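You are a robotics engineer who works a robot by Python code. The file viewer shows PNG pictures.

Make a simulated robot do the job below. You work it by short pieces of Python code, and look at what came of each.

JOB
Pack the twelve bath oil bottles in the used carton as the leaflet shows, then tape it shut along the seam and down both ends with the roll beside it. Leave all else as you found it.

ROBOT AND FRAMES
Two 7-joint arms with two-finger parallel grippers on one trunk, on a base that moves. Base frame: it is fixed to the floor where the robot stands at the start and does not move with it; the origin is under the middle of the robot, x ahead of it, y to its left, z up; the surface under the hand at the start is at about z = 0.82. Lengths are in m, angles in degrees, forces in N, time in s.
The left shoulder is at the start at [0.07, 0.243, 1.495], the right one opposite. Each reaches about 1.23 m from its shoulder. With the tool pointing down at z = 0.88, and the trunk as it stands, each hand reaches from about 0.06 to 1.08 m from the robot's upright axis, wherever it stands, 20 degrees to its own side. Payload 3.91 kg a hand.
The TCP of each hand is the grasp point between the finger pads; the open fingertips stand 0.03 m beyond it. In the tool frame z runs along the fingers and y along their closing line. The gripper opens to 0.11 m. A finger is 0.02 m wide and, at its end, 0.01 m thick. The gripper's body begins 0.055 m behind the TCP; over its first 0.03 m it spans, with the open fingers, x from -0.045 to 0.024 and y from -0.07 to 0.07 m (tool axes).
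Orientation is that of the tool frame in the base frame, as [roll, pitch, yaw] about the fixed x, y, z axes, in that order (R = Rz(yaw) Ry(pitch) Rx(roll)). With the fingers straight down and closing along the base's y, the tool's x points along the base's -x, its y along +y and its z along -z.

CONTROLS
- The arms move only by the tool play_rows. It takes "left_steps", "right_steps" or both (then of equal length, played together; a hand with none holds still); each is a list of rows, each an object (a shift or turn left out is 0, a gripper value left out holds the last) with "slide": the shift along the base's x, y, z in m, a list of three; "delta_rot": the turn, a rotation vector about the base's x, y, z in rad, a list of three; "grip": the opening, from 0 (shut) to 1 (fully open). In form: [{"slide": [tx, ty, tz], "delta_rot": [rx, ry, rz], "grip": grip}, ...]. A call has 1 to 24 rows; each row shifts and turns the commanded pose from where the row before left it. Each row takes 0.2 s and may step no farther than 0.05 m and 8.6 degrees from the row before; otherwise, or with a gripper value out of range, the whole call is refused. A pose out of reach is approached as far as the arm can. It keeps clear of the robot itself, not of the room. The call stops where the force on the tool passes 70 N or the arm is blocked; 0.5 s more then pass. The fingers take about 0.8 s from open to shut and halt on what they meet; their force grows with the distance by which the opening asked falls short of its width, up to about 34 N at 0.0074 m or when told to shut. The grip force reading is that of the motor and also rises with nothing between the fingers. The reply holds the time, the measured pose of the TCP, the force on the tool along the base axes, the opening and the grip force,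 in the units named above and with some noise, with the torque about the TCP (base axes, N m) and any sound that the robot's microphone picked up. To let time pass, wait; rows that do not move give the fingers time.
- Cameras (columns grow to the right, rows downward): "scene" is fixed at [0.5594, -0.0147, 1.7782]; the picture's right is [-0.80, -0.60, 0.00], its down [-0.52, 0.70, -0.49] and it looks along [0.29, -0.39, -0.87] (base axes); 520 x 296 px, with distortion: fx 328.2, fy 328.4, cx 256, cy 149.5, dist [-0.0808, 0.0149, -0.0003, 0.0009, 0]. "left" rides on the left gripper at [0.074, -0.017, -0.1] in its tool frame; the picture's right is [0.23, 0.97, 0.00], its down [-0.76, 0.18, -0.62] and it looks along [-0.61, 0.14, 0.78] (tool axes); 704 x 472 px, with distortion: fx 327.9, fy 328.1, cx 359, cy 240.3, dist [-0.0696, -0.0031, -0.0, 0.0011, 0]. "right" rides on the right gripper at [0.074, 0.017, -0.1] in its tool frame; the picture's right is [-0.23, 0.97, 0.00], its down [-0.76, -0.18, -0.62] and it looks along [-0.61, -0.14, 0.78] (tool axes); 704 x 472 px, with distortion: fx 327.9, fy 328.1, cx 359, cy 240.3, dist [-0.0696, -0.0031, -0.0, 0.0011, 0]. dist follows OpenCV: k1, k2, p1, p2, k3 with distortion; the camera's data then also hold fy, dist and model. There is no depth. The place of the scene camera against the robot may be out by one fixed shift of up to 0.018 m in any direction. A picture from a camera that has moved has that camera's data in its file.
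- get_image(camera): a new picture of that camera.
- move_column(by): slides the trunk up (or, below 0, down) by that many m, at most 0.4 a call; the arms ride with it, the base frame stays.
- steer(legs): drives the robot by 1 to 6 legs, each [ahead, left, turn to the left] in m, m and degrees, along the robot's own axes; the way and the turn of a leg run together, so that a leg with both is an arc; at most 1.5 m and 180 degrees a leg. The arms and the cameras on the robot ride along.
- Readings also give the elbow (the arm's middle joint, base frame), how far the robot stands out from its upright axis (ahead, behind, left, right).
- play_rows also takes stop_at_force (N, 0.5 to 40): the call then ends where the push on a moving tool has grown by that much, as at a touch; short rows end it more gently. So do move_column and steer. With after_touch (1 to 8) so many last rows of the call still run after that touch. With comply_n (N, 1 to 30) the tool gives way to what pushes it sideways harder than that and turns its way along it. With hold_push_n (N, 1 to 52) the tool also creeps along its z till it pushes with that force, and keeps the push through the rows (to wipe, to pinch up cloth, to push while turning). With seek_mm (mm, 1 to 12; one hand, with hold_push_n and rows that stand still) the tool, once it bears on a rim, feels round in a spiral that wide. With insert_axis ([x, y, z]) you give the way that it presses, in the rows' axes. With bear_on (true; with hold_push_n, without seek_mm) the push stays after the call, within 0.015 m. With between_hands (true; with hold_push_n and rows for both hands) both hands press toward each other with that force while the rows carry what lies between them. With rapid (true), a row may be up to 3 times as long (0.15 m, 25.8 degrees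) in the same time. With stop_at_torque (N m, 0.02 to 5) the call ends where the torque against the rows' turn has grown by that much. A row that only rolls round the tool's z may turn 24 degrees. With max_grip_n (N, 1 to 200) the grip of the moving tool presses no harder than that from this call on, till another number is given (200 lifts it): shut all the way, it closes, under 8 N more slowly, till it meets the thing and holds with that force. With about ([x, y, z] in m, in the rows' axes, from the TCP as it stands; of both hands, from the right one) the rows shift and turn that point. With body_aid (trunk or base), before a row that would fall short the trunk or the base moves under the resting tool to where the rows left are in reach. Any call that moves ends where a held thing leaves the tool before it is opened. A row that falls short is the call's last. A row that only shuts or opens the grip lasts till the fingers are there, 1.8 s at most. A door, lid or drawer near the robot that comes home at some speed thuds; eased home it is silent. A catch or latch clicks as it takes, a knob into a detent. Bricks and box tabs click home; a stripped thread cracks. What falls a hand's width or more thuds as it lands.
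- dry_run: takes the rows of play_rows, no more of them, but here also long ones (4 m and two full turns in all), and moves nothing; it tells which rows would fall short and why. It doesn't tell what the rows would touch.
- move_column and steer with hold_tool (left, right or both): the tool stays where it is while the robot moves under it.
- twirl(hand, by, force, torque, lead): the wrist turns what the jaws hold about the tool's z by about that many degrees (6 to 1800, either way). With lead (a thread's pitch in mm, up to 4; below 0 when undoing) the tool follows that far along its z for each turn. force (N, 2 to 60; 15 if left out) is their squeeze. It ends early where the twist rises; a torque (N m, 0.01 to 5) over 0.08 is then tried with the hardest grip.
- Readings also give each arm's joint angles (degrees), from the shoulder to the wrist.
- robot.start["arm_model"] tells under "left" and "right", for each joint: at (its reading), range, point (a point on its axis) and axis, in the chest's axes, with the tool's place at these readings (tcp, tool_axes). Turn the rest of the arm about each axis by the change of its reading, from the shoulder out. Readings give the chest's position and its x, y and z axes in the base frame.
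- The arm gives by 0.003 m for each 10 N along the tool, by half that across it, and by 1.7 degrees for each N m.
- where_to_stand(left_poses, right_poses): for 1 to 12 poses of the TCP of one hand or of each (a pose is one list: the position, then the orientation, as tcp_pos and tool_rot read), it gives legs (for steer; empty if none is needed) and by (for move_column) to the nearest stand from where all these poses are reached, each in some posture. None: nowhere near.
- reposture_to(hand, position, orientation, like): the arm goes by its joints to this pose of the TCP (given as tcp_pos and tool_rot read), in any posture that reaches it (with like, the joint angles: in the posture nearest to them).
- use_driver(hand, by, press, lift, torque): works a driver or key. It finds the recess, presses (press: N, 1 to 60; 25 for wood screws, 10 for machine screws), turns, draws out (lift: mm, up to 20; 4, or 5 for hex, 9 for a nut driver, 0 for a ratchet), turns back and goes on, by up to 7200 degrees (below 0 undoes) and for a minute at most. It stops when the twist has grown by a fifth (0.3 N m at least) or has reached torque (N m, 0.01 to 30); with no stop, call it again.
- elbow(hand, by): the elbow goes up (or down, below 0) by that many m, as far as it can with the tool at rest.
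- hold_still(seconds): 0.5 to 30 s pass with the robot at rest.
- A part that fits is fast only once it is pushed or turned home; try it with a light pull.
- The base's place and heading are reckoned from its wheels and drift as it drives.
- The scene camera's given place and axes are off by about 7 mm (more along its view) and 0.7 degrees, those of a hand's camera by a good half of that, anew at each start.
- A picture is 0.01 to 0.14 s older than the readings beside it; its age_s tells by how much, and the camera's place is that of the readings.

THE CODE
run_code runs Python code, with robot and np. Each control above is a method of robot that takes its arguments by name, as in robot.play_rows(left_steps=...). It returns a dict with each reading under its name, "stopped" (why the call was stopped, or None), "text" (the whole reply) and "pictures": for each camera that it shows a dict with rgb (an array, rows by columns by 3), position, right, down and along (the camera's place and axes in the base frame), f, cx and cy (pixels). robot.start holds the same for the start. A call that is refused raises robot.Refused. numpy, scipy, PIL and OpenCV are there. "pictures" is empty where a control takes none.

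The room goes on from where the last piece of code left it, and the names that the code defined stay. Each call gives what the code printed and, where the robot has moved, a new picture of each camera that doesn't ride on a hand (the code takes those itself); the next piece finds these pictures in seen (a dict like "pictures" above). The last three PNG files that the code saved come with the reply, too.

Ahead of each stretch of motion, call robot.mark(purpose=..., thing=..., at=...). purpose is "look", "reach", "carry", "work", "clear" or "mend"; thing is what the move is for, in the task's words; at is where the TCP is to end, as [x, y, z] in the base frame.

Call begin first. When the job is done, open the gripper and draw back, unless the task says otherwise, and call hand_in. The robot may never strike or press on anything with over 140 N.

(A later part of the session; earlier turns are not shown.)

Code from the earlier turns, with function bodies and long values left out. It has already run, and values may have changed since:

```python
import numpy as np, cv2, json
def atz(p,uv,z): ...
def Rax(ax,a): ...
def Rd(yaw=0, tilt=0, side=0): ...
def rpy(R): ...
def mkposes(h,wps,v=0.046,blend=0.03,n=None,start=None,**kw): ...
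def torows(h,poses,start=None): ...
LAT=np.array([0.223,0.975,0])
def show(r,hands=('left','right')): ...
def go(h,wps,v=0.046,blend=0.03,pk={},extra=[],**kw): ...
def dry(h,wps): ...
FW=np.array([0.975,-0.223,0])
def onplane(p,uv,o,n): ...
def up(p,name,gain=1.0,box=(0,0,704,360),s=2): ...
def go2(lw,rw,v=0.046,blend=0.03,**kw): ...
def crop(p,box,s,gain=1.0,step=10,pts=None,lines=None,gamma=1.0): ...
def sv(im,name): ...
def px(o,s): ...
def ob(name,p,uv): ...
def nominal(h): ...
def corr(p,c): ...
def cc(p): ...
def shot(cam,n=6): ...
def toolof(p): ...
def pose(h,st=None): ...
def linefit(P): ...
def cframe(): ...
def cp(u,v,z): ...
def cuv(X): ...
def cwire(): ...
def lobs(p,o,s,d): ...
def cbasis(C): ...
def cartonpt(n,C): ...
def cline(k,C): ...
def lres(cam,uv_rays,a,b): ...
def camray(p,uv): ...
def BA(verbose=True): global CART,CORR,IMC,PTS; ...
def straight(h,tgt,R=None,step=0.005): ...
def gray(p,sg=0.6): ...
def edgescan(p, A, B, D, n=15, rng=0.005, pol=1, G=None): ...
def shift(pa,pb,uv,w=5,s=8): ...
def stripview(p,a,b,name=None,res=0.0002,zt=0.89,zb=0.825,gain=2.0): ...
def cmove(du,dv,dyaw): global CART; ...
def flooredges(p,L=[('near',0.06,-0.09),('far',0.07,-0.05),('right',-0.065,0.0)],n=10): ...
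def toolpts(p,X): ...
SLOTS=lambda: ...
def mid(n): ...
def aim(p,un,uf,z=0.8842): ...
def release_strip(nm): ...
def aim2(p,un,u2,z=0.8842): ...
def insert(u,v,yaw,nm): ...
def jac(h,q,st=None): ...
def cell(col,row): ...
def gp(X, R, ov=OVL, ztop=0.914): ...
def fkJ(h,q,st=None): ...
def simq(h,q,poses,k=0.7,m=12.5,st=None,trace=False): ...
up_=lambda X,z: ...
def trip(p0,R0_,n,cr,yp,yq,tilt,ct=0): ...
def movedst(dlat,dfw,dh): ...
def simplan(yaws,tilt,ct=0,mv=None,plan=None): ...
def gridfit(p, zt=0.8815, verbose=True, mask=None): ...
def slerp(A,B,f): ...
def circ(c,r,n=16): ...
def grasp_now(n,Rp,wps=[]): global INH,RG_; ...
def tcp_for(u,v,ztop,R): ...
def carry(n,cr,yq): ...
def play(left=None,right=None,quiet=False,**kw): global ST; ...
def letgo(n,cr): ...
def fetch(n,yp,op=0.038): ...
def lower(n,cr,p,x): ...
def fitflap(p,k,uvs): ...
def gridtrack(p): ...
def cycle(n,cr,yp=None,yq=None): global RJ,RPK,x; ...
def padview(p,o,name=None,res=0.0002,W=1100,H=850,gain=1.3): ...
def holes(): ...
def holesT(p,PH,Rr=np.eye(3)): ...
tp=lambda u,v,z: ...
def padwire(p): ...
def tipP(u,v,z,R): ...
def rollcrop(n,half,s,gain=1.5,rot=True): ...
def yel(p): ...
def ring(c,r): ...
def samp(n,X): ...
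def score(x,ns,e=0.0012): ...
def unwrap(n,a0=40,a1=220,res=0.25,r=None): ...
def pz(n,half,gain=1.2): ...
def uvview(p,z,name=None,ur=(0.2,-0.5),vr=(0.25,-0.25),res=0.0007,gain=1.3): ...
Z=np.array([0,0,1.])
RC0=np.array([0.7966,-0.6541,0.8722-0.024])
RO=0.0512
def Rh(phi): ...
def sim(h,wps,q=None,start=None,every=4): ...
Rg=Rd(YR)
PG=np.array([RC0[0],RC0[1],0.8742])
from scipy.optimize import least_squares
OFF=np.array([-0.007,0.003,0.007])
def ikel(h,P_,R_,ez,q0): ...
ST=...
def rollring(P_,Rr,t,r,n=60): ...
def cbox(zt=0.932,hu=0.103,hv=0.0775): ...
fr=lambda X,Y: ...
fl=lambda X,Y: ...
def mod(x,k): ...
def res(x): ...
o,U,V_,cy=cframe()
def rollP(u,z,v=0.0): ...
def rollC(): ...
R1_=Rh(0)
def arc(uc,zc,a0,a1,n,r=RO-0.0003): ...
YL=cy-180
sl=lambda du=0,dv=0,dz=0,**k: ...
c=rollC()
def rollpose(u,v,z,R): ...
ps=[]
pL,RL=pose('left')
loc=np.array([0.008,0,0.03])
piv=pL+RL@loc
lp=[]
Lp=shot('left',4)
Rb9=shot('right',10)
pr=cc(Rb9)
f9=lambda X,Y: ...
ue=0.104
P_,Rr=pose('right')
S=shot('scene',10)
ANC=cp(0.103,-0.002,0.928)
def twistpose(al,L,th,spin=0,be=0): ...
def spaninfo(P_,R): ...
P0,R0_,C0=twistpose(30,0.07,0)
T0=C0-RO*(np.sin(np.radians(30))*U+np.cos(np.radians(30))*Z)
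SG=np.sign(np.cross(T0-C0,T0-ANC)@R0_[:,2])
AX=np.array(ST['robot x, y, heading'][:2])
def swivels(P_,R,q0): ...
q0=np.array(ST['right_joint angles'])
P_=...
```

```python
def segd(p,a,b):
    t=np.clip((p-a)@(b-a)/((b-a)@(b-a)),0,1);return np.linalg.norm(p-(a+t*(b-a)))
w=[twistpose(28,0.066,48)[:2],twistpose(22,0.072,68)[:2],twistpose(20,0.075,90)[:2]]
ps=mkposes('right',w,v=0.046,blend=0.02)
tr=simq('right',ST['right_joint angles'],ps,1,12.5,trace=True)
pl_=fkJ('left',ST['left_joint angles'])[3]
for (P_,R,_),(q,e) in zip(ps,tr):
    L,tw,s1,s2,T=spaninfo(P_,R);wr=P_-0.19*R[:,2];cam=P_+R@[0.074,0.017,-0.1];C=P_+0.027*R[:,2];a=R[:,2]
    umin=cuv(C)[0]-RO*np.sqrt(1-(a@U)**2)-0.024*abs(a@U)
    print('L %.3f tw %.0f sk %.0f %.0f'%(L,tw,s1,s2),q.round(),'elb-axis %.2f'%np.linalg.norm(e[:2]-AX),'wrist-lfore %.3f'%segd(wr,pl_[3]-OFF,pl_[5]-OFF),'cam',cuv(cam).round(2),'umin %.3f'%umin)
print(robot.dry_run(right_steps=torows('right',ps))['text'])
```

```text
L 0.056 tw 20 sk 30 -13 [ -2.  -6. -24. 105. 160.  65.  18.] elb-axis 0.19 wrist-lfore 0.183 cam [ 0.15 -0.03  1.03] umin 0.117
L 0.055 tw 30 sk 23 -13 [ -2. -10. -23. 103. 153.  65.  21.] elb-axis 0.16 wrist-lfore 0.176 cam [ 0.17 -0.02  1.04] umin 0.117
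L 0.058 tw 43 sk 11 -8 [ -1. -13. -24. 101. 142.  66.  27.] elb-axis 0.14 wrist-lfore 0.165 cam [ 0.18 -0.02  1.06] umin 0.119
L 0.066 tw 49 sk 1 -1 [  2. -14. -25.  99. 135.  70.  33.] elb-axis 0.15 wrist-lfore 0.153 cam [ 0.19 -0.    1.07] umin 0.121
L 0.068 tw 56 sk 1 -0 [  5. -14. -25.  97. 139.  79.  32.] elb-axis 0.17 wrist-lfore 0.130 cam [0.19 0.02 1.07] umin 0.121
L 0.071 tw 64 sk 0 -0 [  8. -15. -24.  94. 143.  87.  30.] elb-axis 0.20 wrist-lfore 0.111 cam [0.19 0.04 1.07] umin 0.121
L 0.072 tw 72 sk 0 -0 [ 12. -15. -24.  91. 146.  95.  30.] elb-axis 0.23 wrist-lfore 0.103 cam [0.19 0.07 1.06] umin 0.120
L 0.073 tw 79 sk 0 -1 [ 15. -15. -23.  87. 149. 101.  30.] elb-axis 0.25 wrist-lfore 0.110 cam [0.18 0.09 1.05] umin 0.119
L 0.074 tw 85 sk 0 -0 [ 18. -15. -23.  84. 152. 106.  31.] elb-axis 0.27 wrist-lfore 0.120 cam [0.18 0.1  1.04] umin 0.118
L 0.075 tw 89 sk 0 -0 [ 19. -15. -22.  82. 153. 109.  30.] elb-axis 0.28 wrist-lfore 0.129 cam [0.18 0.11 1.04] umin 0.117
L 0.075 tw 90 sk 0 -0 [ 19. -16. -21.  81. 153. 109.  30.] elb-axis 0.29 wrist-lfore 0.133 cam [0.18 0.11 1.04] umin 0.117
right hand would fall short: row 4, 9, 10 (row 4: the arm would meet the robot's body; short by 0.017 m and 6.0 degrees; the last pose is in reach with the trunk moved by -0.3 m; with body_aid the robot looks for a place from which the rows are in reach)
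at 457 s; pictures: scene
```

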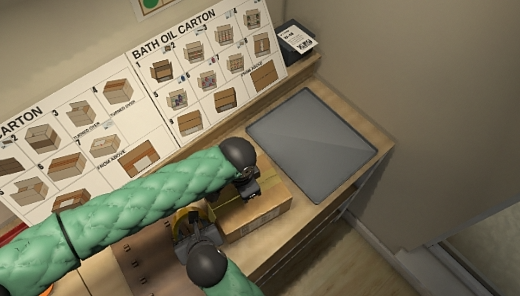

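```python
def trial(w,verbose=False):
    ps=mkposes('right',w,v=0.046,blend=0.02)
    tr=simq('right',ST['right_joint angles'],ps,1,12.5,trace=True)
    info=[spaninfo(P_,R) for P_,R,_ in ps]
    print(len(ps),'Lmax %.3f'%max(i[0] for i in info),'tw %.0f'%info[-1][1],'elb min %.2f'%min(np.linalg.norm(e[:2]-AX) for q,e in tr),tr[-1][0].round(),'wl %.3f'%min(segd(P_-0.19*R[:,2],pl_[3]-OFF,pl_[5]-OFF) for P_,R,_ in ps),'|',robot.dry_run(right_steps=torows('right',ps))['text'][:150])
    return ps
for w in ([(10,0.066,52,0,0),(10,0.072,82,0,0)],[(5,0.066,58,0,0),(8,0.072,85,0,0)],[(15,0.068,62,0,0),(12,0.072,85,0,0)],[(15,0.072,80,0,0)],[(10,0.072,85,0,0)],[(20,0.072,85,0,0)],[(15,0.07,60,0,12),(15,0.072,88,0,15)],[(15,0.07,60,0,-12),(15,0.072,88,0,-15)]):
    print(w);trial([twistpose(*x)[:2] for x in w])
```

```text
[(10, 0.066, 52, 0, 0), (10, 0.072, 82, 0, 0)]
9 Lmax 0.072 tw 82 elb min 0.17 [ 15. -17. -17.  90. 157. 103.  16.] wl 0.067 | right hand would fall short: row 5, 6, 8 (row 5: the arm would meet the other arm; short by 0.007 m and 7.0 degrees; the last pose is in reach with th
[(5, 0.066, 58, 0, 0), (8, 0.072, 85, 0, 0)]
8 Lmax 0.072 tw 85 elb min 0.17 [ 16. -19. -14.  89. 157. 105.  13.] wl 0.059 | right hand would fall short: row 3, 4, 5, 6, 7 (row 3: the arm would meet the robot's body; short by 0.009 m and 2.0 degrees; the last pose is in reac
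[(15, 0.068, 62, 0, 0), (12, 0.072, 85, 0, 0)]
9 Lmax 0.072 tw 85 elb min 0.16 [ 16. -17. -17.  87. 156. 105.  19.] wl 0.078 | right hand would fall short: row 5, 6, 7, 8 (row 5: the arm would meet the other arm; short by 0.007 m and 7.0 degrees; the last pose is in reach with
[(15, 0.072, 80, 0, 0)]
8 Lmax 0.072 tw 80 elb min 0.16 [ 15. -15. -21.  89. 154. 102.  24.] wl 0.088 | right hand would fall short: row 5, 6, 7 (row 5: the arm would meet the other arm; short by 0.004 m and 2.0 degrees; the last pose is in reach with th
[(10, 0.072, 85, 0, 0)]
8 Lmax 0.072 tw 85 elb min 0.16 [ 16. -18. -16.  88. 156. 105.  16.] wl 0.080 | right hand would fall short: row 4, 5, 6, 7 (row 4: the arm would meet the robot's body; short by 0.015 m and 7.0 degrees; the last pose is in reach w
[(20, 0.072, 85, 0, 0)]
9 Lmax 0.072 tw 85 elb min 0.16 [ 18. -14. -23.  84. 153. 106.  30.] wl 0.103 | every row is in reach
[(15, 0.07, 60, 0, 12), (15, 0.072, 88, 0, 15)]
8 Lmax 0.072 tw 84 elb min 0.17 [ 14. -16. -20.  89. 155. 105.   9.] wl 0.080 | right hand would fall short: row 5, 6, 7 (row 5: the arm would meet the other arm; short by 0.007 m and 7.0 degrees; the last pose is in reach with th
[(15, 0.07, 60, 0, -12), (15, 0.072, 88, 0, -15)]
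10 Lmax 0.072 tw 92 elb min 0.16 [ 21. -18. -15.  81. 154. 109.  36.] wl 0.088 | right hand would fall short: row 3, 6, 7, 8, 9 (row 3: the arm would meet the robot's body; short by 0.011 m and 4.0 degrees; the last pose is in reac
at 466 s; pictures: scene
```

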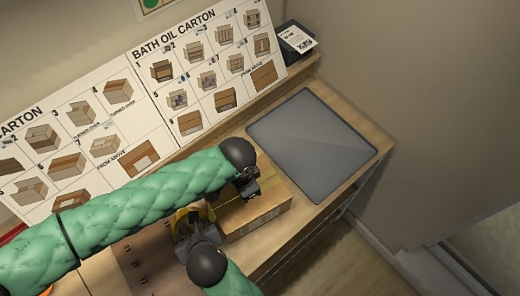

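```python
ps=mkposes('right',[twistpose(20,0.072,85)[:2]],v=0.046,blend=0.02)
robot.mark(purpose='work',thing='tape (tear it off)',at=[float(x) for x in ps[-1][0]])
r=play(right=torows('right',ps));print(rollC(),spaninfo(*pose('right')));show(r,['left'])
Rb10=shot('right',5);sv(crop(cc(Rb10),(150,0,704,400),2.5,1.5,step=0),'a.png')
S=shot('scene',6);sv(crop(S,(150,130,315,270),7,1.1,step=0),'b.png')
```

```text
t 470.9 stopped: None
  right [0.8846, -0.1163, 0.9339] [162.2, -11.2, -40.4] F [-3.1, -6.1, 0.1] T [-0.15, 0.04, -0.01] w 0.057 0.0 q [21.2, -7.8, -31.3, 84.5, 162.7, 109.4, 38.5] elb [0.3989, -0.0666, 1.011] lat 0.024
   ["right joints allow a turn about the tool's z of: [0.0, -210.0]", 'stops so far: 1']
[0.171  0.0495 0.9089] (np.float64(0.07084831758128954), np.float64(85.10537617304735), np.float64(-1.1360293594681978), np.float64(0.4084816783267739), array([ 0.1699, -0.0015,  0.9046]))
t 470.9 stopped: None
  left [0.7719, -0.2619, 0.9627] [-179.9, 4.1, 67.4] F [0.3, 1.9, 7.7] T [0.05, -0.03, -0.07] w 0.0137 0.0 q [67.2, 14.9, -97.2, 87.8, 67.8, -72.6, -5.5] elb [0.8775, 0.2254, 1.2872] lat 0.415
   ["right joints allow a turn about the tool's z of: [0.0, -210.0]", 'stops so far: 1']
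at 476 s; pictures: scene, a.png, b.png
```

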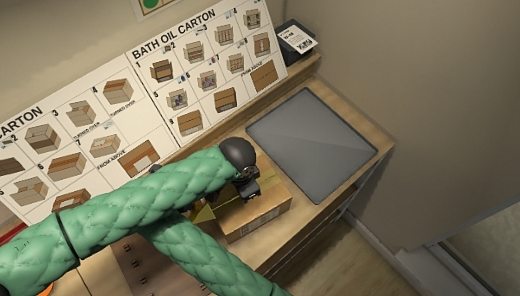

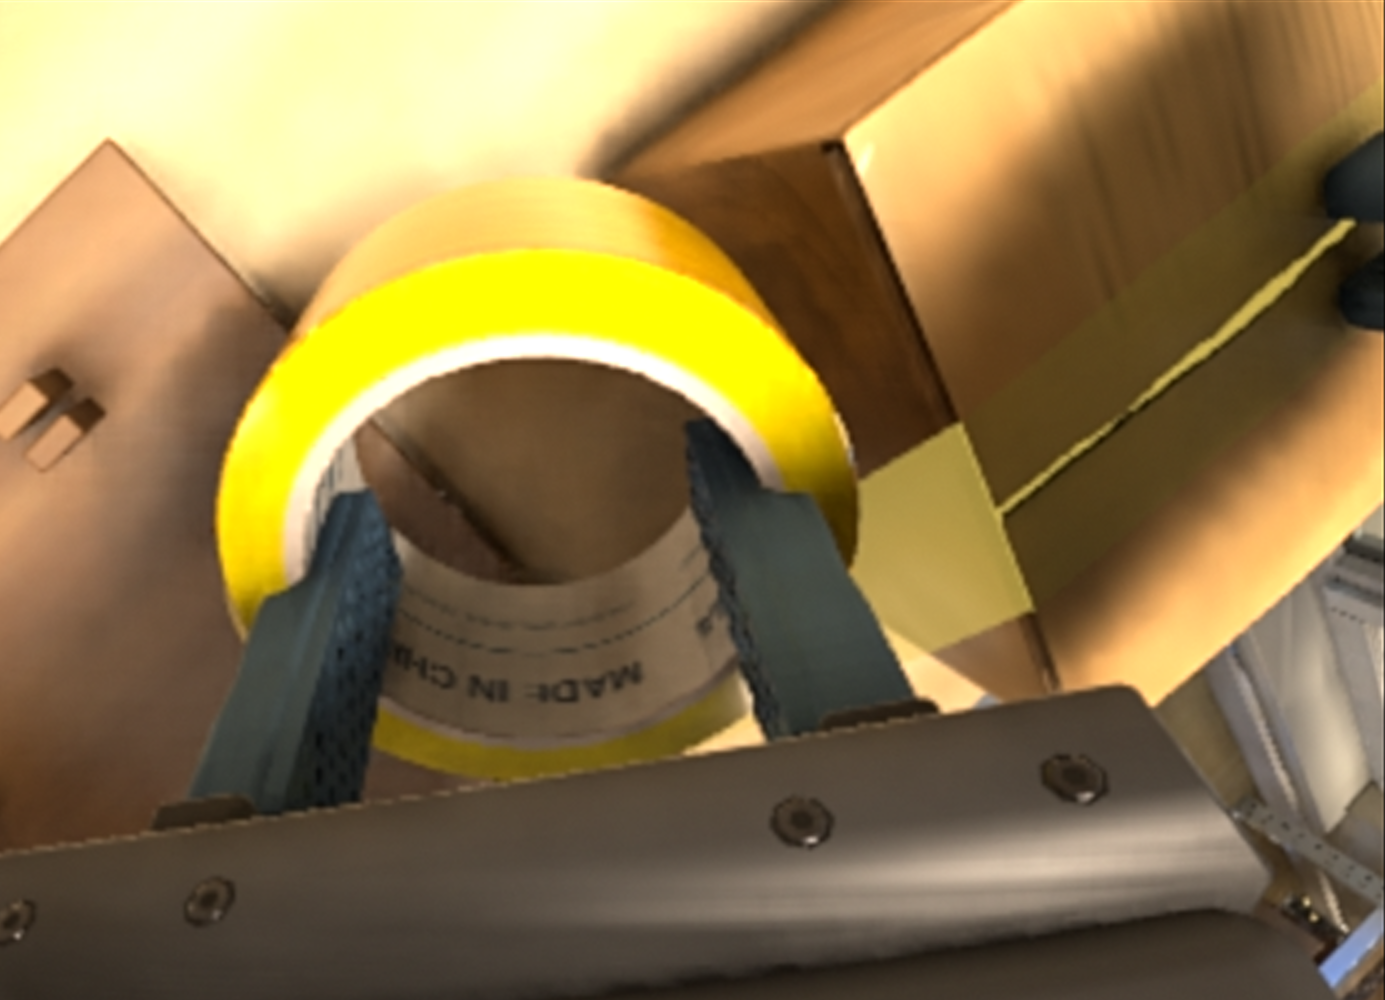

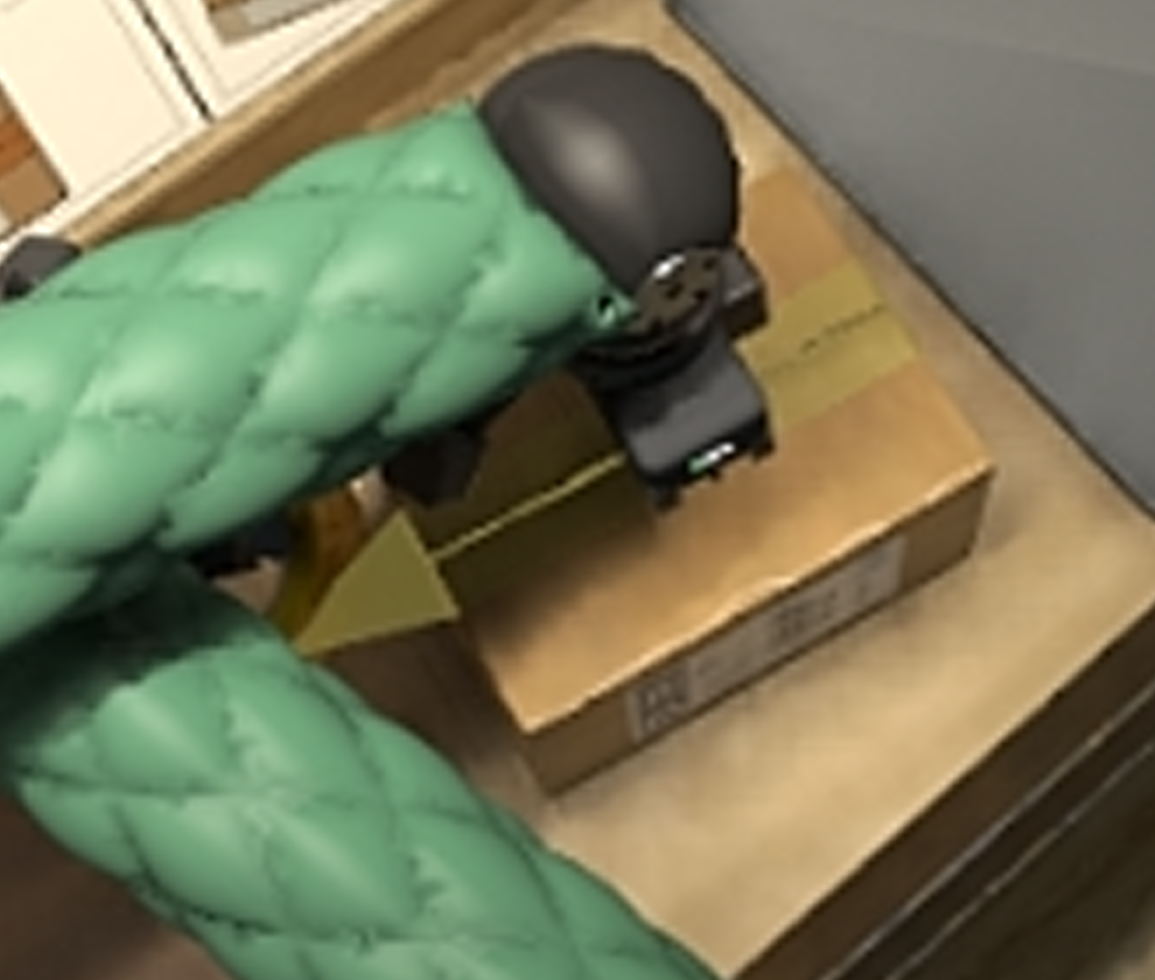

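```python
s20=np.cos(np.radians(20))*U-np.sin(np.radians(20))*Z
rr=[{},{'slide':[float(x) for x in 0.010*s20]},{},{}]
print(robot.dry_run(right_steps=rr)['text'])
r=play(left=[sl(0,0,-0.003),{},{},{}],right=rr);print(rollC(),spaninfo(*pose('right')))
Rb11=shot('right',5);sv(crop(cc(Rb11),(150,0,704,400),2.5,1.5,step=0),'a.png')
S=shot('scene',6);sv(crop(S,(150,130,315,270),7,1.1,step=0),'b.png')
```

```text
every row is in reach
t 479.0 stopped: None
  left [0.7713, -0.2619, 0.9627] [-179.9, 3.9, 67.3] F [1.5, 5.0, 14.0] T [0.26, -0.05, -0.01] w 0.0137 0.0 q [67.1, 14.9, -97.2, 87.7, 67.9, -72.8, -5.6] elb [0.8775, 0.2254, 1.2872] lat 0.415
  right [0.888, -0.109, 0.9314] [161.9, -11.3, -40.6] F [-4.0, -9.9, 3.0] T [-0.28, 0.09, -0.03] w 0.057 0.1 q [21.7, -7.9, -32.3, 83.4, 163.1, 109.2, 39.7] elb [0.4013, -0.0699, 1.0099] lat 0.021
   ["left joints allow a turn about the tool's z of: [170.0, -30.0]", "right joints allow a turn about the tool's z of: [0.0, -210.0]", 'stops so far: 1']
[0.1791 0.0502 0.9067] (np.float64(0.07977809911151602), np.float64(85.096818096634), np.float64(-1.9173189853411714), np.float64(0.8822248136454879), array([ 0.1785, -0.0008,  0.9024]))
at 484 s; pictures: scene, a.png, b.png
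```

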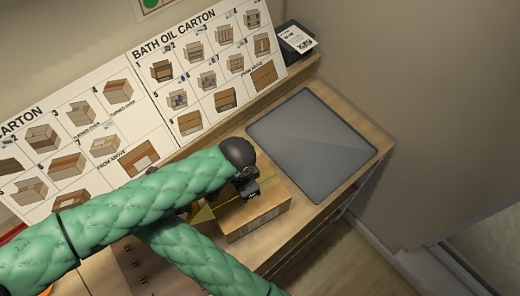

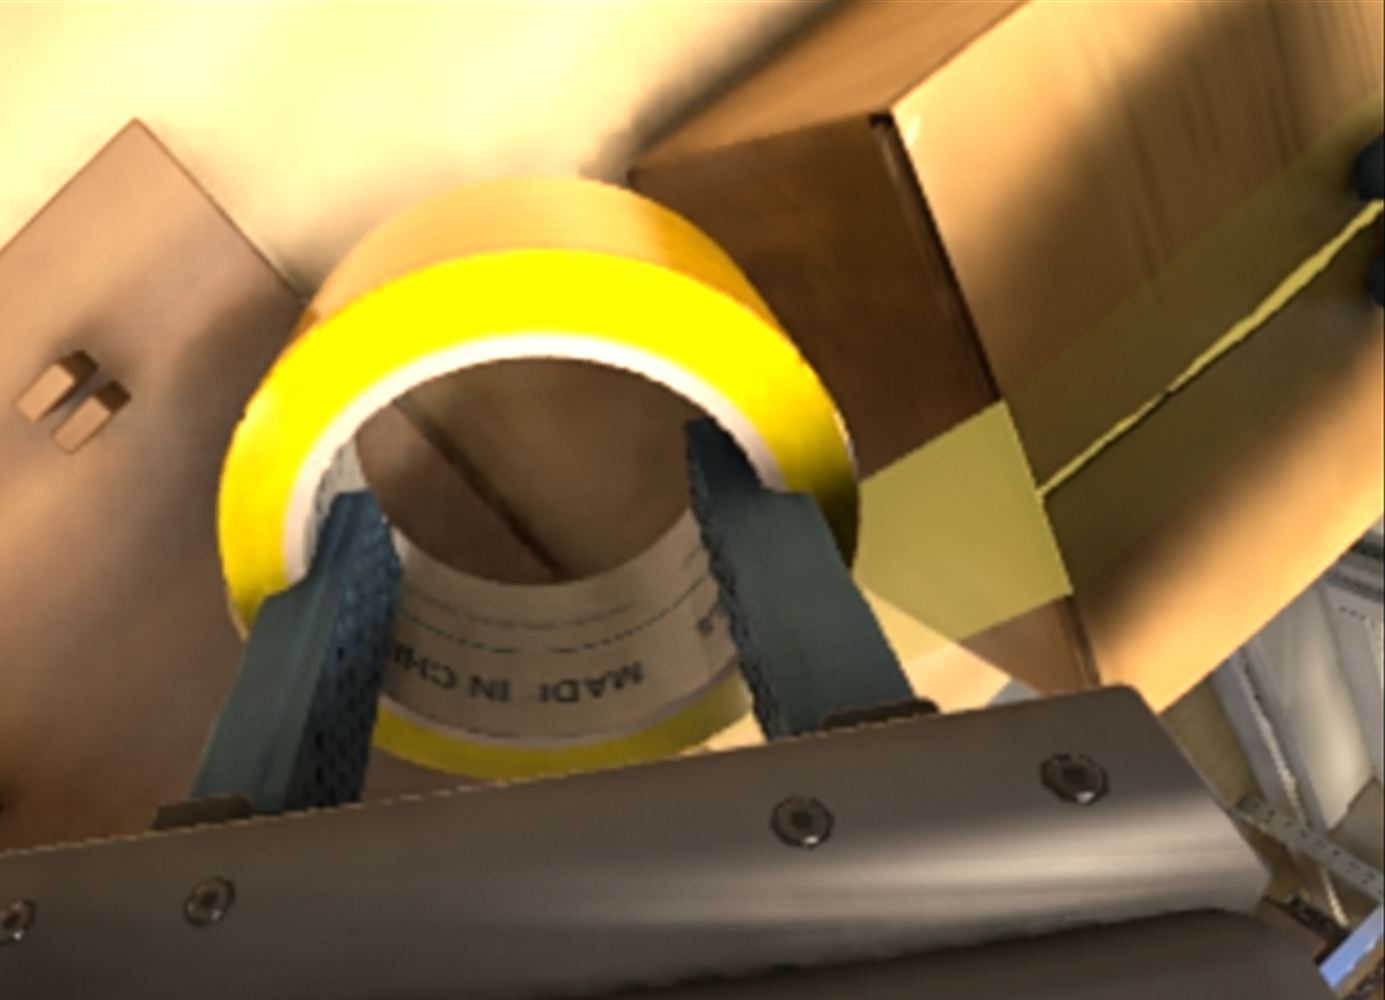

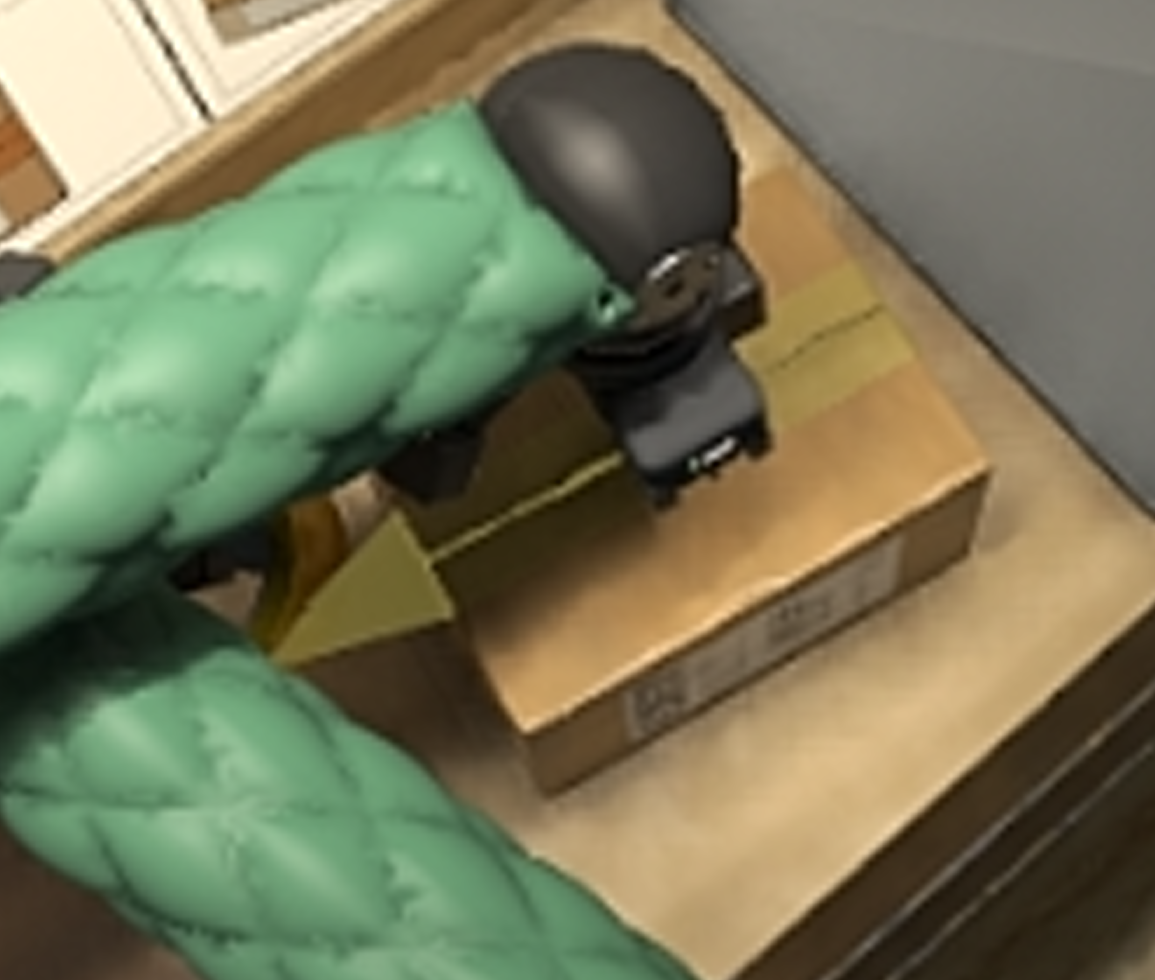

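```python
rr=[{},sl(0.010,0,-0.001),sl(0.010,0,-0.001),{},{}]
print(robot.dry_run(right_steps=rr)['text'])
r=play(left=[sl(0,0,-0.003),{},{},{},{}],right=rr);print(rollC(),spaninfo(*pose('right')))
Rb12=shot('right',5);sv(crop(cc(Rb12),(150,0,704,400),2.5,1.5,step=0),'a.png')
S=shot('scene',6);sv(crop(S,(150,130,315,270),7,1.1,step=0),'b.png')
```

```text
right hand would fall short: row 2, 3 (row 2: the arm would meet the robot's body; short by 0.005 m and 0.0 degrees; the last pose is in reach with the trunk moved by -0.3 m; with body_aid the robot looks for a place from which the rows are in reach)
t 486.8 stopped: None
  left [0.7731, -0.2606, 0.963] [180.0, 3.9, 67.4] F [0.7, 5.3, 22.3] T [0.33, -0.11, -0.02] w 0.0137 0.1 q [67.1, 14.7, -97.2, 87.4, 67.8, -72.9, -5.6] elb [0.8779, 0.2261, 1.288] lat 0.416
  right [0.8912, -0.1, 0.93] [162.3, -11.2, -40.3] F [-0.4, 0.1, -1.4] T [0.05, 0.01, 0.01] w 0.057 0.1 q [21.6, -8.5, -32.3, 83.0, 163.2, 108.8, 39.8] elb [0.4027, -0.0634, 1.0131] lat 0.028
   ["right hand out of reach, approached as far as the arm can: row 2 (row 2: the arm would meet the robot's body; short by 0.005 m and 0.0 degrees)", "left joints allow a turn about the tool's z of: [170.0, -30.0]", "right joints allow a turn about the tool's z of: [0.0, -210.0]", 'stops so far: 1']
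[0.1877 0.0491 0.9047] (np.float64(0.08759589251577395), np.float64(84.97933122923007), np.float64(-1.8771554855901205), np.float64(0.021397377052295302), array([ 0.1862, -0.002 ,  0.9005]))
at 492 s; pictures: scene, a.png, b.png
```

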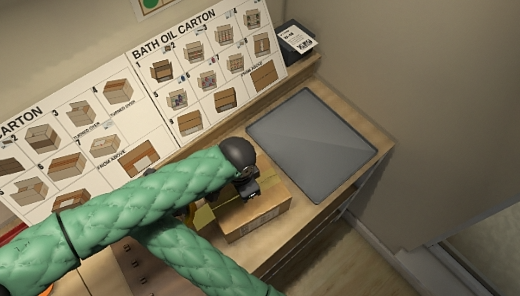

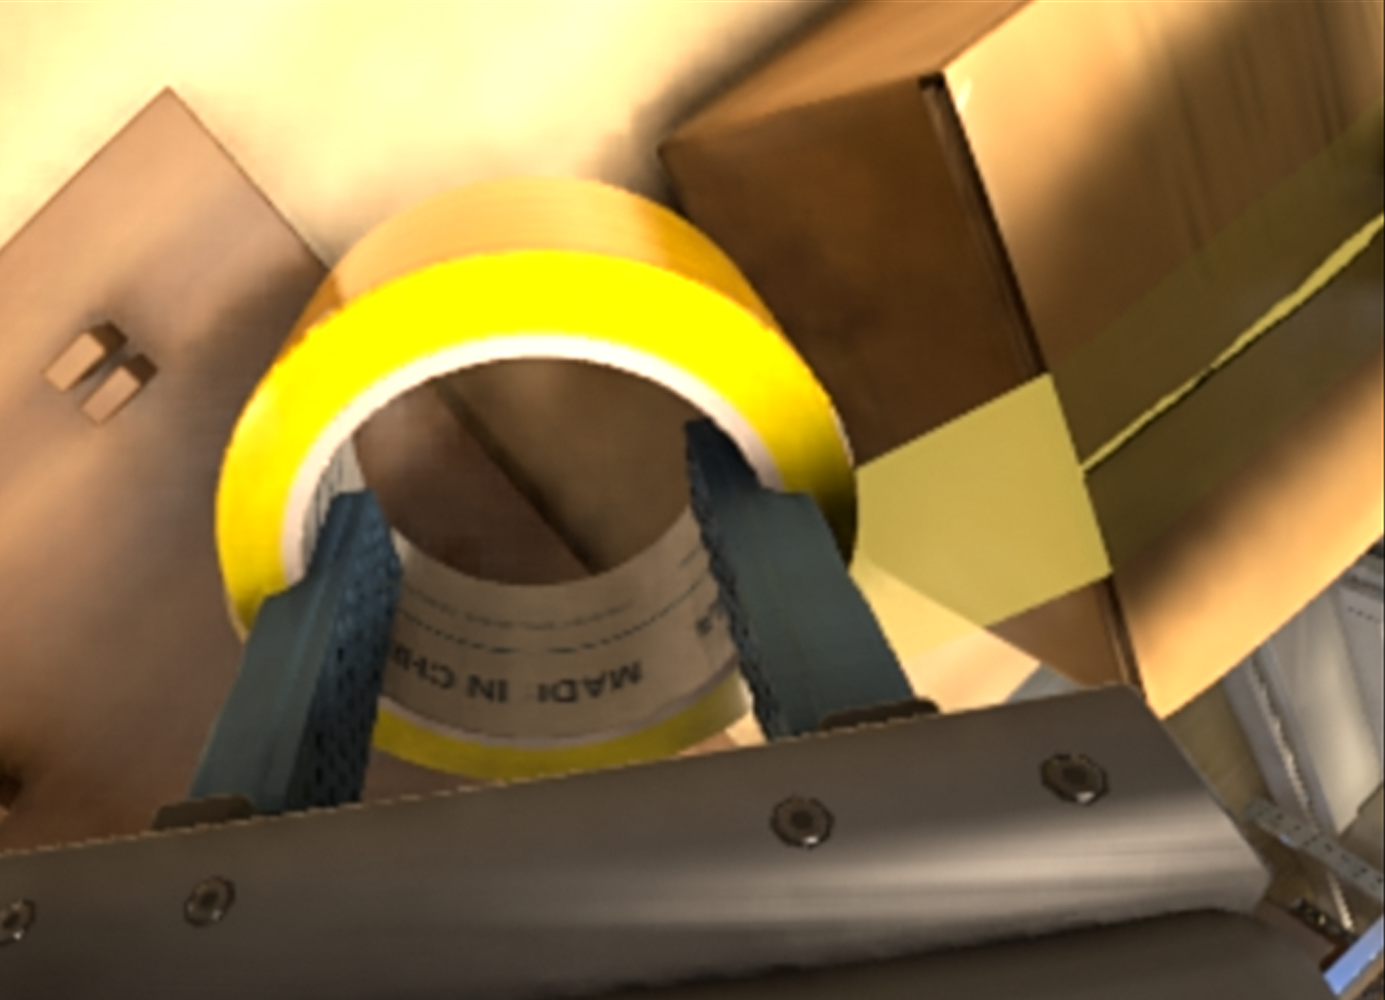

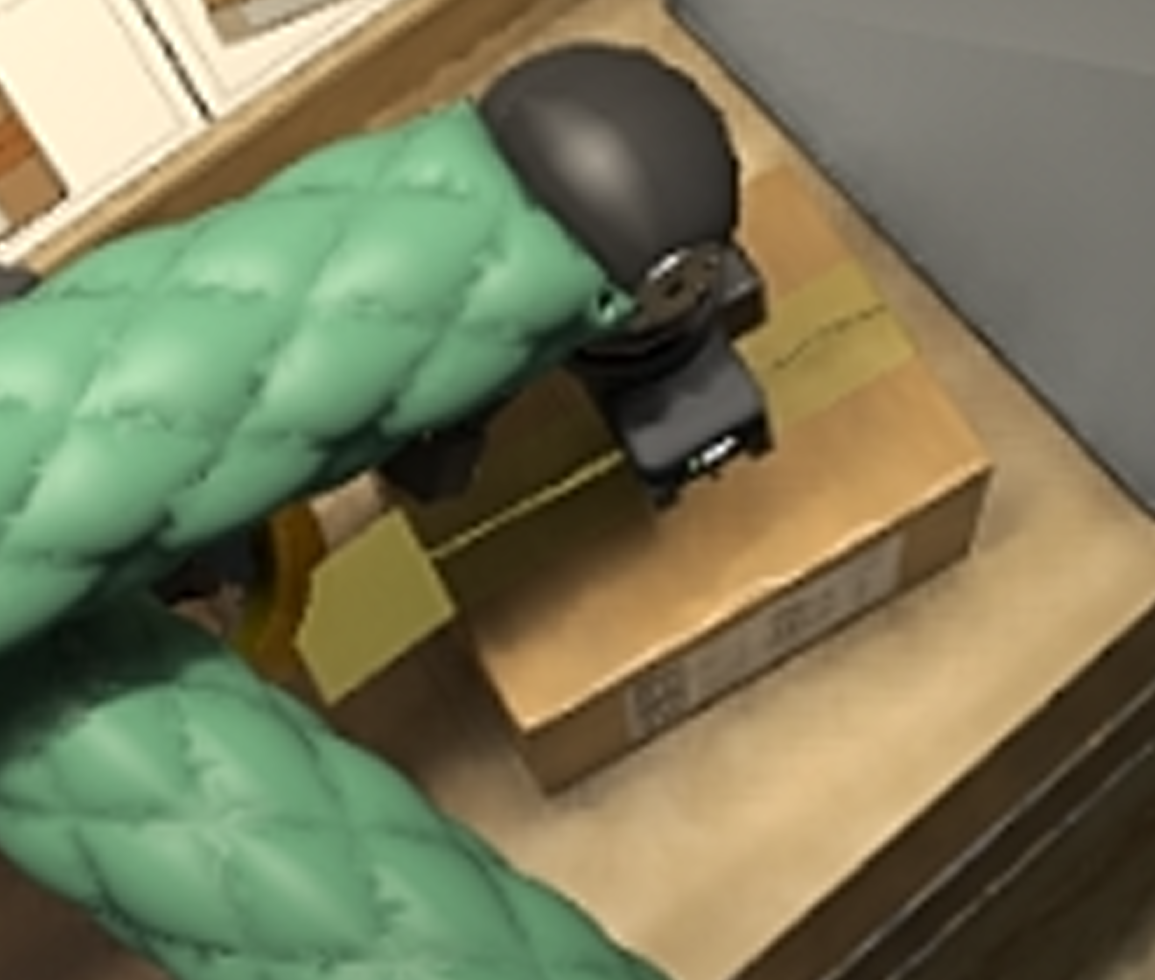

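```python
pr=cc(Rb12);pS=cc(S)
print('top',cuv(atz(pr,[f9(945,68),f9(1165,720)],0.931)).round(4),cuv(atz(pr,[f9(1050,373),f9(1084,470),f9(1111,573)],0.933)).round(4))
fs=lambda X,Y:(150+X/7,130+Y/7)
n20=np.sin(np.radians(20))*U+np.cos(np.radians(20))*Z
print('tail',cuv(onplane(pS,[fs(455,608),fs(332,705),fs(402,512)],cp(0.103,0,0.933),n20)).round(4))
print('scene corners',cuv(atz(pS,[fs(527,732),fs(990,467)],0.931)).round(4))
pL,RL=pose('left');P_,Rr=pose('right')
def rp_(u,v,z,R): return (cp(u,v,z)-0.027*R[:,2],R)
Ra_=slerp(Rr,R1_,0.15);Rb_=slerp(Rr,R1_,0.62)
rw=[rp_(0.19,0.045,0.965,Ra_),rp_(0.15,-0.06,1.01,Rb_),rp_(0.06,-0.125,1.02,slerp(Rr,R1_,0.85)),rp_(-0.08,-0.11,1.02,R1_),rp_(-0.2,-0.02,1.01,R1_)]
RW2=Rd(YL,30)
lw=[(pL+[0,0,0.11],RL),(pL+[0,0,0.13]+0.01*V_,RL),(tipP(0.07,0.02,1.05,RW2),RW2),(tipP(0.088,0.0,0.965,RW2),RW2)]
rps=mkposes('right',rw,v=0.046);n=len(rps)
l1=mkposes('left',lw[:1],v=0.035);n1=len(l1);nh=9
l2=mkposes('left',lw[2:],n=n-n1-nh,start=l1[-1][:2])
lps=l1+[l1[-1]]*nh+l2
trR=simq('right',ST['right_joint angles'],rps,1,12.5,trace=True);trL=simq('left',ST['left_joint angles'],lps,1,12.5,trace=True)
def blobs(h,P_,R,e):
    y=0.017 if h=='right' else -0.017
    B=[(P_+R@[0.074,y,-0.1],0.025),(P_-0.19*R[:,2],0.045)]+[(P_+R@[-0.005,s,z],0.038) for s in(-0.03,0.03) for z in(-0.075,-0.11)]+[(P_+R@[0,0,z],0.018) for z in(-0.03,0,0.02)]
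    B+=[(P_-0.19*R[:,2]+f*(e-OFF-(P_-0.19*R[:,2])),0.04) for f in np.linspace(0.1,1,10)]
    if h=='right': B+=[(P_+0.027*R[:,2],0.056)]
    return B
for i in range(n):
    a=blobs('right',*rps[i][:2],trR[i][1]);b=blobs('left',*lps[i][:2],trL[i][1])
    d=min(np.linalg.norm(x-y)-r1-r2 for x,r1 in a for y,r2 in b)
    C=rps[i][0]+0.027*rps[i][1][:,2];az=rps[i][1][2,2]
    print(i,cuv(C).round(3),'low %.3f'%(C[2]-RO*np.sqrt(1-az**2)-0.024*abs(az)),trR[i][0].round(),'ea %.2f'%np.linalg.norm(trR[i][1][:2]-AX),'gap %.3f'%d)
print(robot.dry_run(left_steps=torows('left',lps)[:24],right_steps=torows('right',rps)[:24])['text'])
```

```text
top [[ 0.1035  0.0761  0.931 ]
 [ 0.0986 -0.0739  0.931 ]] [[ 0.1046  0.0244  0.933 ]
 [ 0.1036  0.0029  0.933 ]
 [ 0.104  -0.0223  0.933 ]]
tail [[ 0.101  -0.0216  0.9337]
 [ 0.1569 -0.0256  0.9134]
 [ 0.1016  0.022   0.9335]]
scene corners [[ 0.099  -0.0752  0.931 ]
 [-0.1024 -0.0725  0.931 ]]
0 [0.188 0.049 0.914] low 0.873 [ 18. -13. -27.  85. 155. 107.  33.] ea 0.29 gap 0.031
1 [0.189 0.047 0.937] low 0.895 [ 17. -13. -27.  90. 153. 105.  32.] ea 0.27 gap 0.025
2 [0.187 0.039 0.965] low 0.920 [ 14. -11. -29.  96. 152. 101.  31.] ea 0.26 gap 0.018
3 [0.18  0.021 0.975] low 0.927 [ 11.  -8. -31. 103. 151.  96.  32.] ea 0.25 gap 0.046
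4 [0.172 0.001 0.983] low 0.932 [  7.  -5. -33. 108. 150.  90.  33.] ea 0.24 gap 0.054
5 [ 0.165 -0.019  0.992] low 0.938 [  4.  -1. -35. 113. 149.  84.  35.] ea 0.25 gap 0.054
6 [ 0.157 -0.039  1.001] low 0.945 [  1.   3. -37. 117. 147.  77.  37.] ea 0.27 gap 0.067
7 [ 0.146 -0.06   1.009] low 0.953 [ -2.   7. -38. 120. 144.  69.  41.] ea 0.29 gap 0.087
8 [ 0.116 -0.084  1.014] low 0.957 [ -6.  13. -37. 123. 141.  61.  45.] ea 0.34 gap 0.074
9 [ 0.082 -0.109  1.017] low 0.962 [-10.  18. -36. 126. 137.  51.  52.] ea 0.39 gap 0.067
10 [ 0.044 -0.122  1.02 ] low 0.965 [-14.  23. -32. 127. 132.  43.  58.] ea 0.43 gap 0.061
11 [ 0.002 -0.119  1.02 ] low 0.966 [-16.  26. -28. 126. 130.  36.  64.] ea 0.45 gap 0.050
12 [-0.041 -0.114  1.02 ] low 0.967 [-18.  27. -23. 124. 125.  28.  71.] ea 0.47 gap 0.053
13 [-0.082 -0.105  1.019] low 0.968 [-19.  27. -17. 122. 121.  21.  77.] ea 0.48 gap 0.065
14 [-0.118 -0.081  1.017] low 0.966 [-17.  29. -15. 119. 122.  18.  79.] ea 0.49 gap 0.075
15 [-0.153 -0.055  1.014] low 0.963 [-14.  30. -13. 116. 124.  16.  81.] ea 0.50 gap 0.115
16 [-0.178 -0.036  1.012] low 0.961 [-12.  31. -12. 113. 125.  14.  82.] ea 0.51 gap 0.183
17 [-0.194 -0.025  1.011] low 0.959 [-11.  31. -12. 111. 125.  13.  83.] ea 0.51 gap 0.209
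18 [-0.2  -0.02  1.01] low 0.959 [-11.  32. -11. 111. 125.  13.  83.] ea 0.51 gap 0.222
right hand would fall short: row 3 (row 3: the arm would meet the other arm; short by 0.02 m and 5.0 degrees; another posture of the arm reaches the last pose; with body_aid the robot looks for a place from which the rows are in reach)
at 496 s; pictures: scene
```

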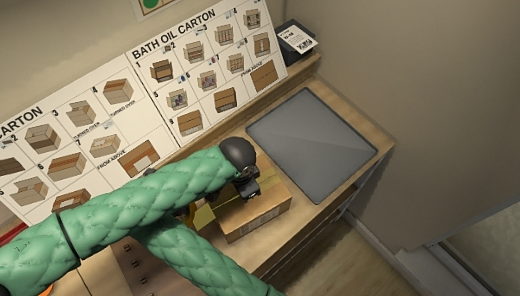

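```python
rps=[(P_,Rr,None)]*2+mkposes('right',rw,v=0.046);n=len(rps)
l1=mkposes('left',[(pL+[0,0,0.14],RL)],v=0.046);n1=len(l1);nh=7
l2=mkposes('left',[(tipP(0.075,0.015,1.04,RW2),RW2),(tipP(0.088,0.0,0.968,RW2),RW2)],n=n-n1-nh,start=l1[-1][:2])
lps=l1+[l1[-1]]*nh+l2
trR=simq('right',ST['right_joint angles'],rps,1,12.5,trace=True);trL=simq('left',ST['left_joint angles'],lps,1,12.5,trace=True)
gaps=[min(np.linalg.norm(x-y)-r1-r2 for x,r1 in blobs('right',*rps[i][:2],trR[i][1]) for y,r2 in blobs('left',*lps[i][:2],trL[i][1])) for i in range(n)]
print(np.round(gaps,3))
lr,rr=torows('left',lps),torows('right',rps)
print(max(np.linalg.norm(x['slide']) for x in lr))
t=robot.dry_run(left_steps=lr,right_steps=rr)['text'];print(t)
# joint path from there to above the tray
PT=PG+[0,0,0.075]
qG,e,cst=ikel('right',PT,Rg,1.156,np.array([41.6,28,-25.7,60.6,36.8,-92.9,128.]));qA=trR[-1][0]
for f in np.linspace(0,1,9):
    p,R,J,pts=fkJ('right',qA+(qG-qA)*f);p=p-OFF;rc=p+0.027*R[:,2]
    print('%.2f'%f,cuv(rc).round(3),'low %.3f'%(rc[2]-RO*np.sqrt(1-R[2,2]**2)-0.024*abs(R[2,2])),'FW %.3f'%(FW@rc),'lat %.3f'%(LAT@rc),'elb lat %.2f'%(LAT@pts[3]))
```

```text
[0.041 0.061 0.082 0.08  0.071 0.085 0.07  0.067 0.078 0.097 0.085 0.077 0.071 0.061 0.07  0.101 0.137 0.171 0.196 0.214 0.222]
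0.04285692123434316
every row is in reach
0.00 [-0.2  -0.02  1.01] low 0.959 FW 0.755 lat -0.278 elb lat -0.24
0.12 [-0.177  0.032  1.008] low 0.956 FW 0.811 lat -0.265 elb lat -0.25
0.25 [-0.157  0.078  0.992] low 0.940 FW 0.859 lat -0.254 elb lat -0.26
0.38 [-0.149  0.116  0.965] low 0.910 FW 0.898 lat -0.252 elb lat -0.27
0.50 [-0.158  0.147  0.933] low 0.877 FW 0.927 lat -0.266 elb lat -0.28
0.62 [-0.186  0.169  0.905] low 0.850 FW 0.944 lat -0.298 elb lat -0.29
0.75 [-0.231  0.182  0.889] low 0.840 FW 0.949 lat -0.344 elb lat -0.30
0.88 [-0.288  0.184  0.894] low 0.855 FW 0.941 lat -0.401 elb lat -0.31
code128:16: RuntimeWarning: invalid value encountered in sqrt
  print('%.2f'%f,cuv(rc).round(3),'low %.3f'%(rc[2]-RO*np.sqrt(1-R[2,2]**2)-0.024*abs(R[2,2])),'FW %.3f'%(FW@rc),'lat %.3f'%(LAT@rc),'elb lat %.2f'%(LAT@pts[3]))
1.00 [-0.35   0.176  0.922] low nan FW 0.923 lat -0.460 elb lat -0.31
at 500 s; pictures: scene
```

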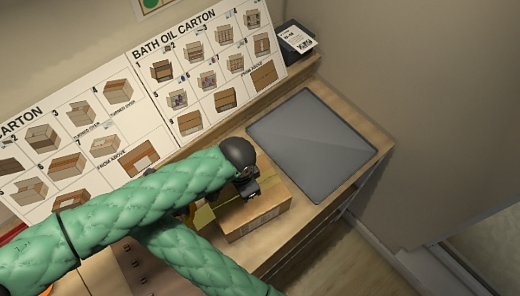

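```python
cT=cuv(RC0)
for yw,pt in((20,0),(30,5),(35,15)):
    Rm=Rax(Z,yw)@Rax(U,pt)@R1_
    rw2=rw[:3]+[rp_(-0.07,-0.11,1.02,Rax(Z,yw*0.3)@R1_),rp_(-0.19,-0.02,1.015,Rm),(PG+[0,0,0.085]+0.02*U-0.02*V_,slerp(Rm,Rg,0.9)),(PG+[0,0,0.04],Rg)]
    ps=mkposes('right',rw2,v=0.046);tr=simq('right',ST['right_joint angles'],ps,1,12.5,trace=True)
    print(yw,pt,len(ps))
    for i in range(10,len(ps),2): print('   ',i,tr[i][0].round(),'lat %.2f'%(LAT@tr[i][1]),'ea %.2f'%np.linalg.norm(tr[i][1][:2]-AX))
    print('   ',tr[-1][0].round())
```

```text
20 0 30
    10 [-15.  25. -30. 126. 132.  38.  61.] lat -0.17 ea 0.45
    12 [-18.  29. -18. 122. 125.  18.  75.] lat -0.20 ea 0.49
    14 [-14.  34. -13. 115. 128.   3.  81.] lat -0.26 ea 0.53
    16 [ -7.  42. -15. 107. 131.  -6.  86.] lat -0.33 ea 0.60
    18 [ 21.  63. -52. 104. 138.   4.  96.] lat -0.47 ea 0.73
    20 [  69.   64. -108.   99.  157.    5.   93.] lat -0.52 ea 0.77
    22 [  96.   51. -143.   91.  156.   -0.  109.] lat -0.49 ea 0.77
    24 [ 100.   39. -154.   81.  148.  -13.  124.] lat -0.43 ea 0.75
    26 [  94.   36. -147.   68.  129.  -34.  136.] lat -0.41 ea 0.75
    28 [  85.   33. -136.   55.  120.  -48.  135.] lat -0.39 ea 0.74
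    [  84.   32. -135.   53.  120.  -49.  134.]
30 5 30
    10 [-14.  24. -31. 127. 133.  40.  59.] lat -0.16 ea 0.44
    12 [-18.  31. -20. 123. 128.  19.  73.] lat -0.21 ea 0.50
    14 [-14.  39. -16. 116. 132.   3.  80.] lat -0.29 ea 0.57
    16 [ -5.  48. -19. 107. 137. -11.  85.] lat -0.37 ea 0.63
    18 [ 19.  63. -49. 102. 134.  -6.  99.] lat -0.47 ea 0.73
    20 [  66.   65. -103.   97.  127.   -4.  120.] lat -0.52 ea 0.77
    22 [  89.   55. -132.   90.  125.  -10.  132.] lat -0.50 ea 0.77
    24 [  93.   47. -137.   80.  122.  -23.  139.] lat -0.47 ea 0.76
    26 [  90.   39. -136.   67.  119.  -40.  139.] lat -0.43 ea 0.75
    28 [  85.   34. -135.   55.  119.  -48.  135.] lat -0.39 ea 0.74
    [  84.   33. -135.   53.  119.  -50.  134.]
35 15 29
    10 [-14.  24. -32. 127. 133.  40.  59.] lat -0.16 ea 0.44
    12 [-18.  31. -21. 123. 129.  18.  72.] lat -0.22 ea 0.51
    14 [-11.  46. -22. 118. 138.   7.  78.] lat -0.35 ea 0.62
    16 [  7.  61. -37. 109. 147.  -5.  84.] lat -0.45 ea 0.71
    18 [ 48.  68. -83. 103. 142.  -5. 100.] lat -0.51 ea 0.76
    20 [  85.   60. -126.   96.  137.   -6.  118.] lat -0.51 ea 0.78
    22 [  96.   49. -142.   86.  133.  -15.  130.] lat -0.48 ea 0.77
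    24 [  93.   42. -140.   75.  123.  -32.  138.] lat -0.45 ea 0.76
    26 [  87.   36. -136.   60.  119.  -46.  136.] lat -0.41 ea 0.74
    28 [  84.   33. -135.   53.  119.  -50.  134.] lat -0.39 ea 0.73
    [  84.   33. -135.   53.  119.  -50.  134.]
at 502 s; pictures: none, as the robot has not moved
```

```python
rw3=rw[:3]+[rp_(-0.08,-0.11,1.025,R1_),rp_(-0.26,-0.02,1.04,Rax(Z,5)@R1_)]
rps=[(P_,Rr,None)]*2+mkposes('right',rw3,v=0.046,v1=0.016);n=len(rps)
l2=mkposes('left',[(tipP(0.075,0.015,1.04,RW2),RW2),(tipP(0.088,0.0,0.968,RW2),RW2)],n=n-n1-nh,start=l1[-1][:2])
lps=l1+[l1[-1]]*nh+l2
trR=simq('right',ST['right_joint angles'],rps,1,12.5,trace=True);trL=simq('left',ST['left_joint angles'],lps,1,12.5,trace=True)
gaps=[min(np.linalg.norm(x-y)-r1-r2 for x,r1 in blobs('right',*rps[i][:2],trR[i][1]) for y,r2 in blobs('left',*lps[i][:2],trL[i][1])) for i in range(n)]
lr,rr=torows('left',lps),torows('right',rps)
t=robot.dry_run(left_steps=lr,right_steps=rr)['text'];print(n,min(gaps),t)
PT=PG+[0,0,0.085]
def jpath(qA):
    qG,e,cst=ikel('right',PT,Rg,1.156,np.array([41.6,28,-25.7,60.6,36.8,-92.9,128.]));lo=[];um=[]
    for f in np.linspace(0,1,13):
        p,R,J,pts=fkJ('right',qA+(qG-qA)*f);p=p-OFF;rc=p+0.027*R[:,2]
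        lo.append(rc[2]-RO*np.sqrt(max(0,1-R[2,2]**2))-0.024*abs(R[2,2]));um.append(cuv(rc)[0])
    return qG,min(lo),max(um)
qG,lo,um=jpath(trR[-1][0]);print(lo,um)
if 'every row' in t and min(gaps)>0.03:
    robot.mark(purpose='carry',thing='tape roll',at=[float(x) for x in PG])
    r=play(left=lr,right=rr)
    qG,lo,um=jpath(np.array(ST['right_joint angles']));print(lo,um)
    Rb13=shot('right',4);sv(crop(cc(Rb13),(0,100,400,440),3,1.6,step=0),'a.png')
    Lp=shot('left',4);up(Lp,'c.png',1.4,box=(0,0,704,472))
```

```text
21 0.040683219187310694 every row is in reach
0.8542182316374433 -0.20920010875845035
t 510.2 stopped: None
  left [0.8099, -0.1681, 0.9854] [179.8, 30.0, 66.8] F [-1.0, 0.2, -0.1] T [-0.05, -0.03, 0.01] w 0.0138 0.0 q [59.5, 33.7, -88.5, 100.9, 70.0, -50.8, -17.1] elb [0.8893, 0.4103, 1.2596] lat 0.598
  right [0.6233, -0.4903, 1.0389] [117.1, -89.8, 45.1] F [0.3, 0.2, -1.7] T [0.01, 0.05, -0.01] w 0.057 0.0 q [-10.8, 38.1, -7.6, 109.7, 127.4, 5.4, 87.4] elb [-0.0442, -0.2967, 1.069] lat -0.299
   ["left joints allow a turn about the tool's z of: [160.0, -230.0]", "right joints allow a turn about the tool's z of: [120.0, -300.0]", 'stops so far: 1']
0.853389943528336 -0.20957705023839818
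at 513 s; pictures: scene, a.png, c.png
```

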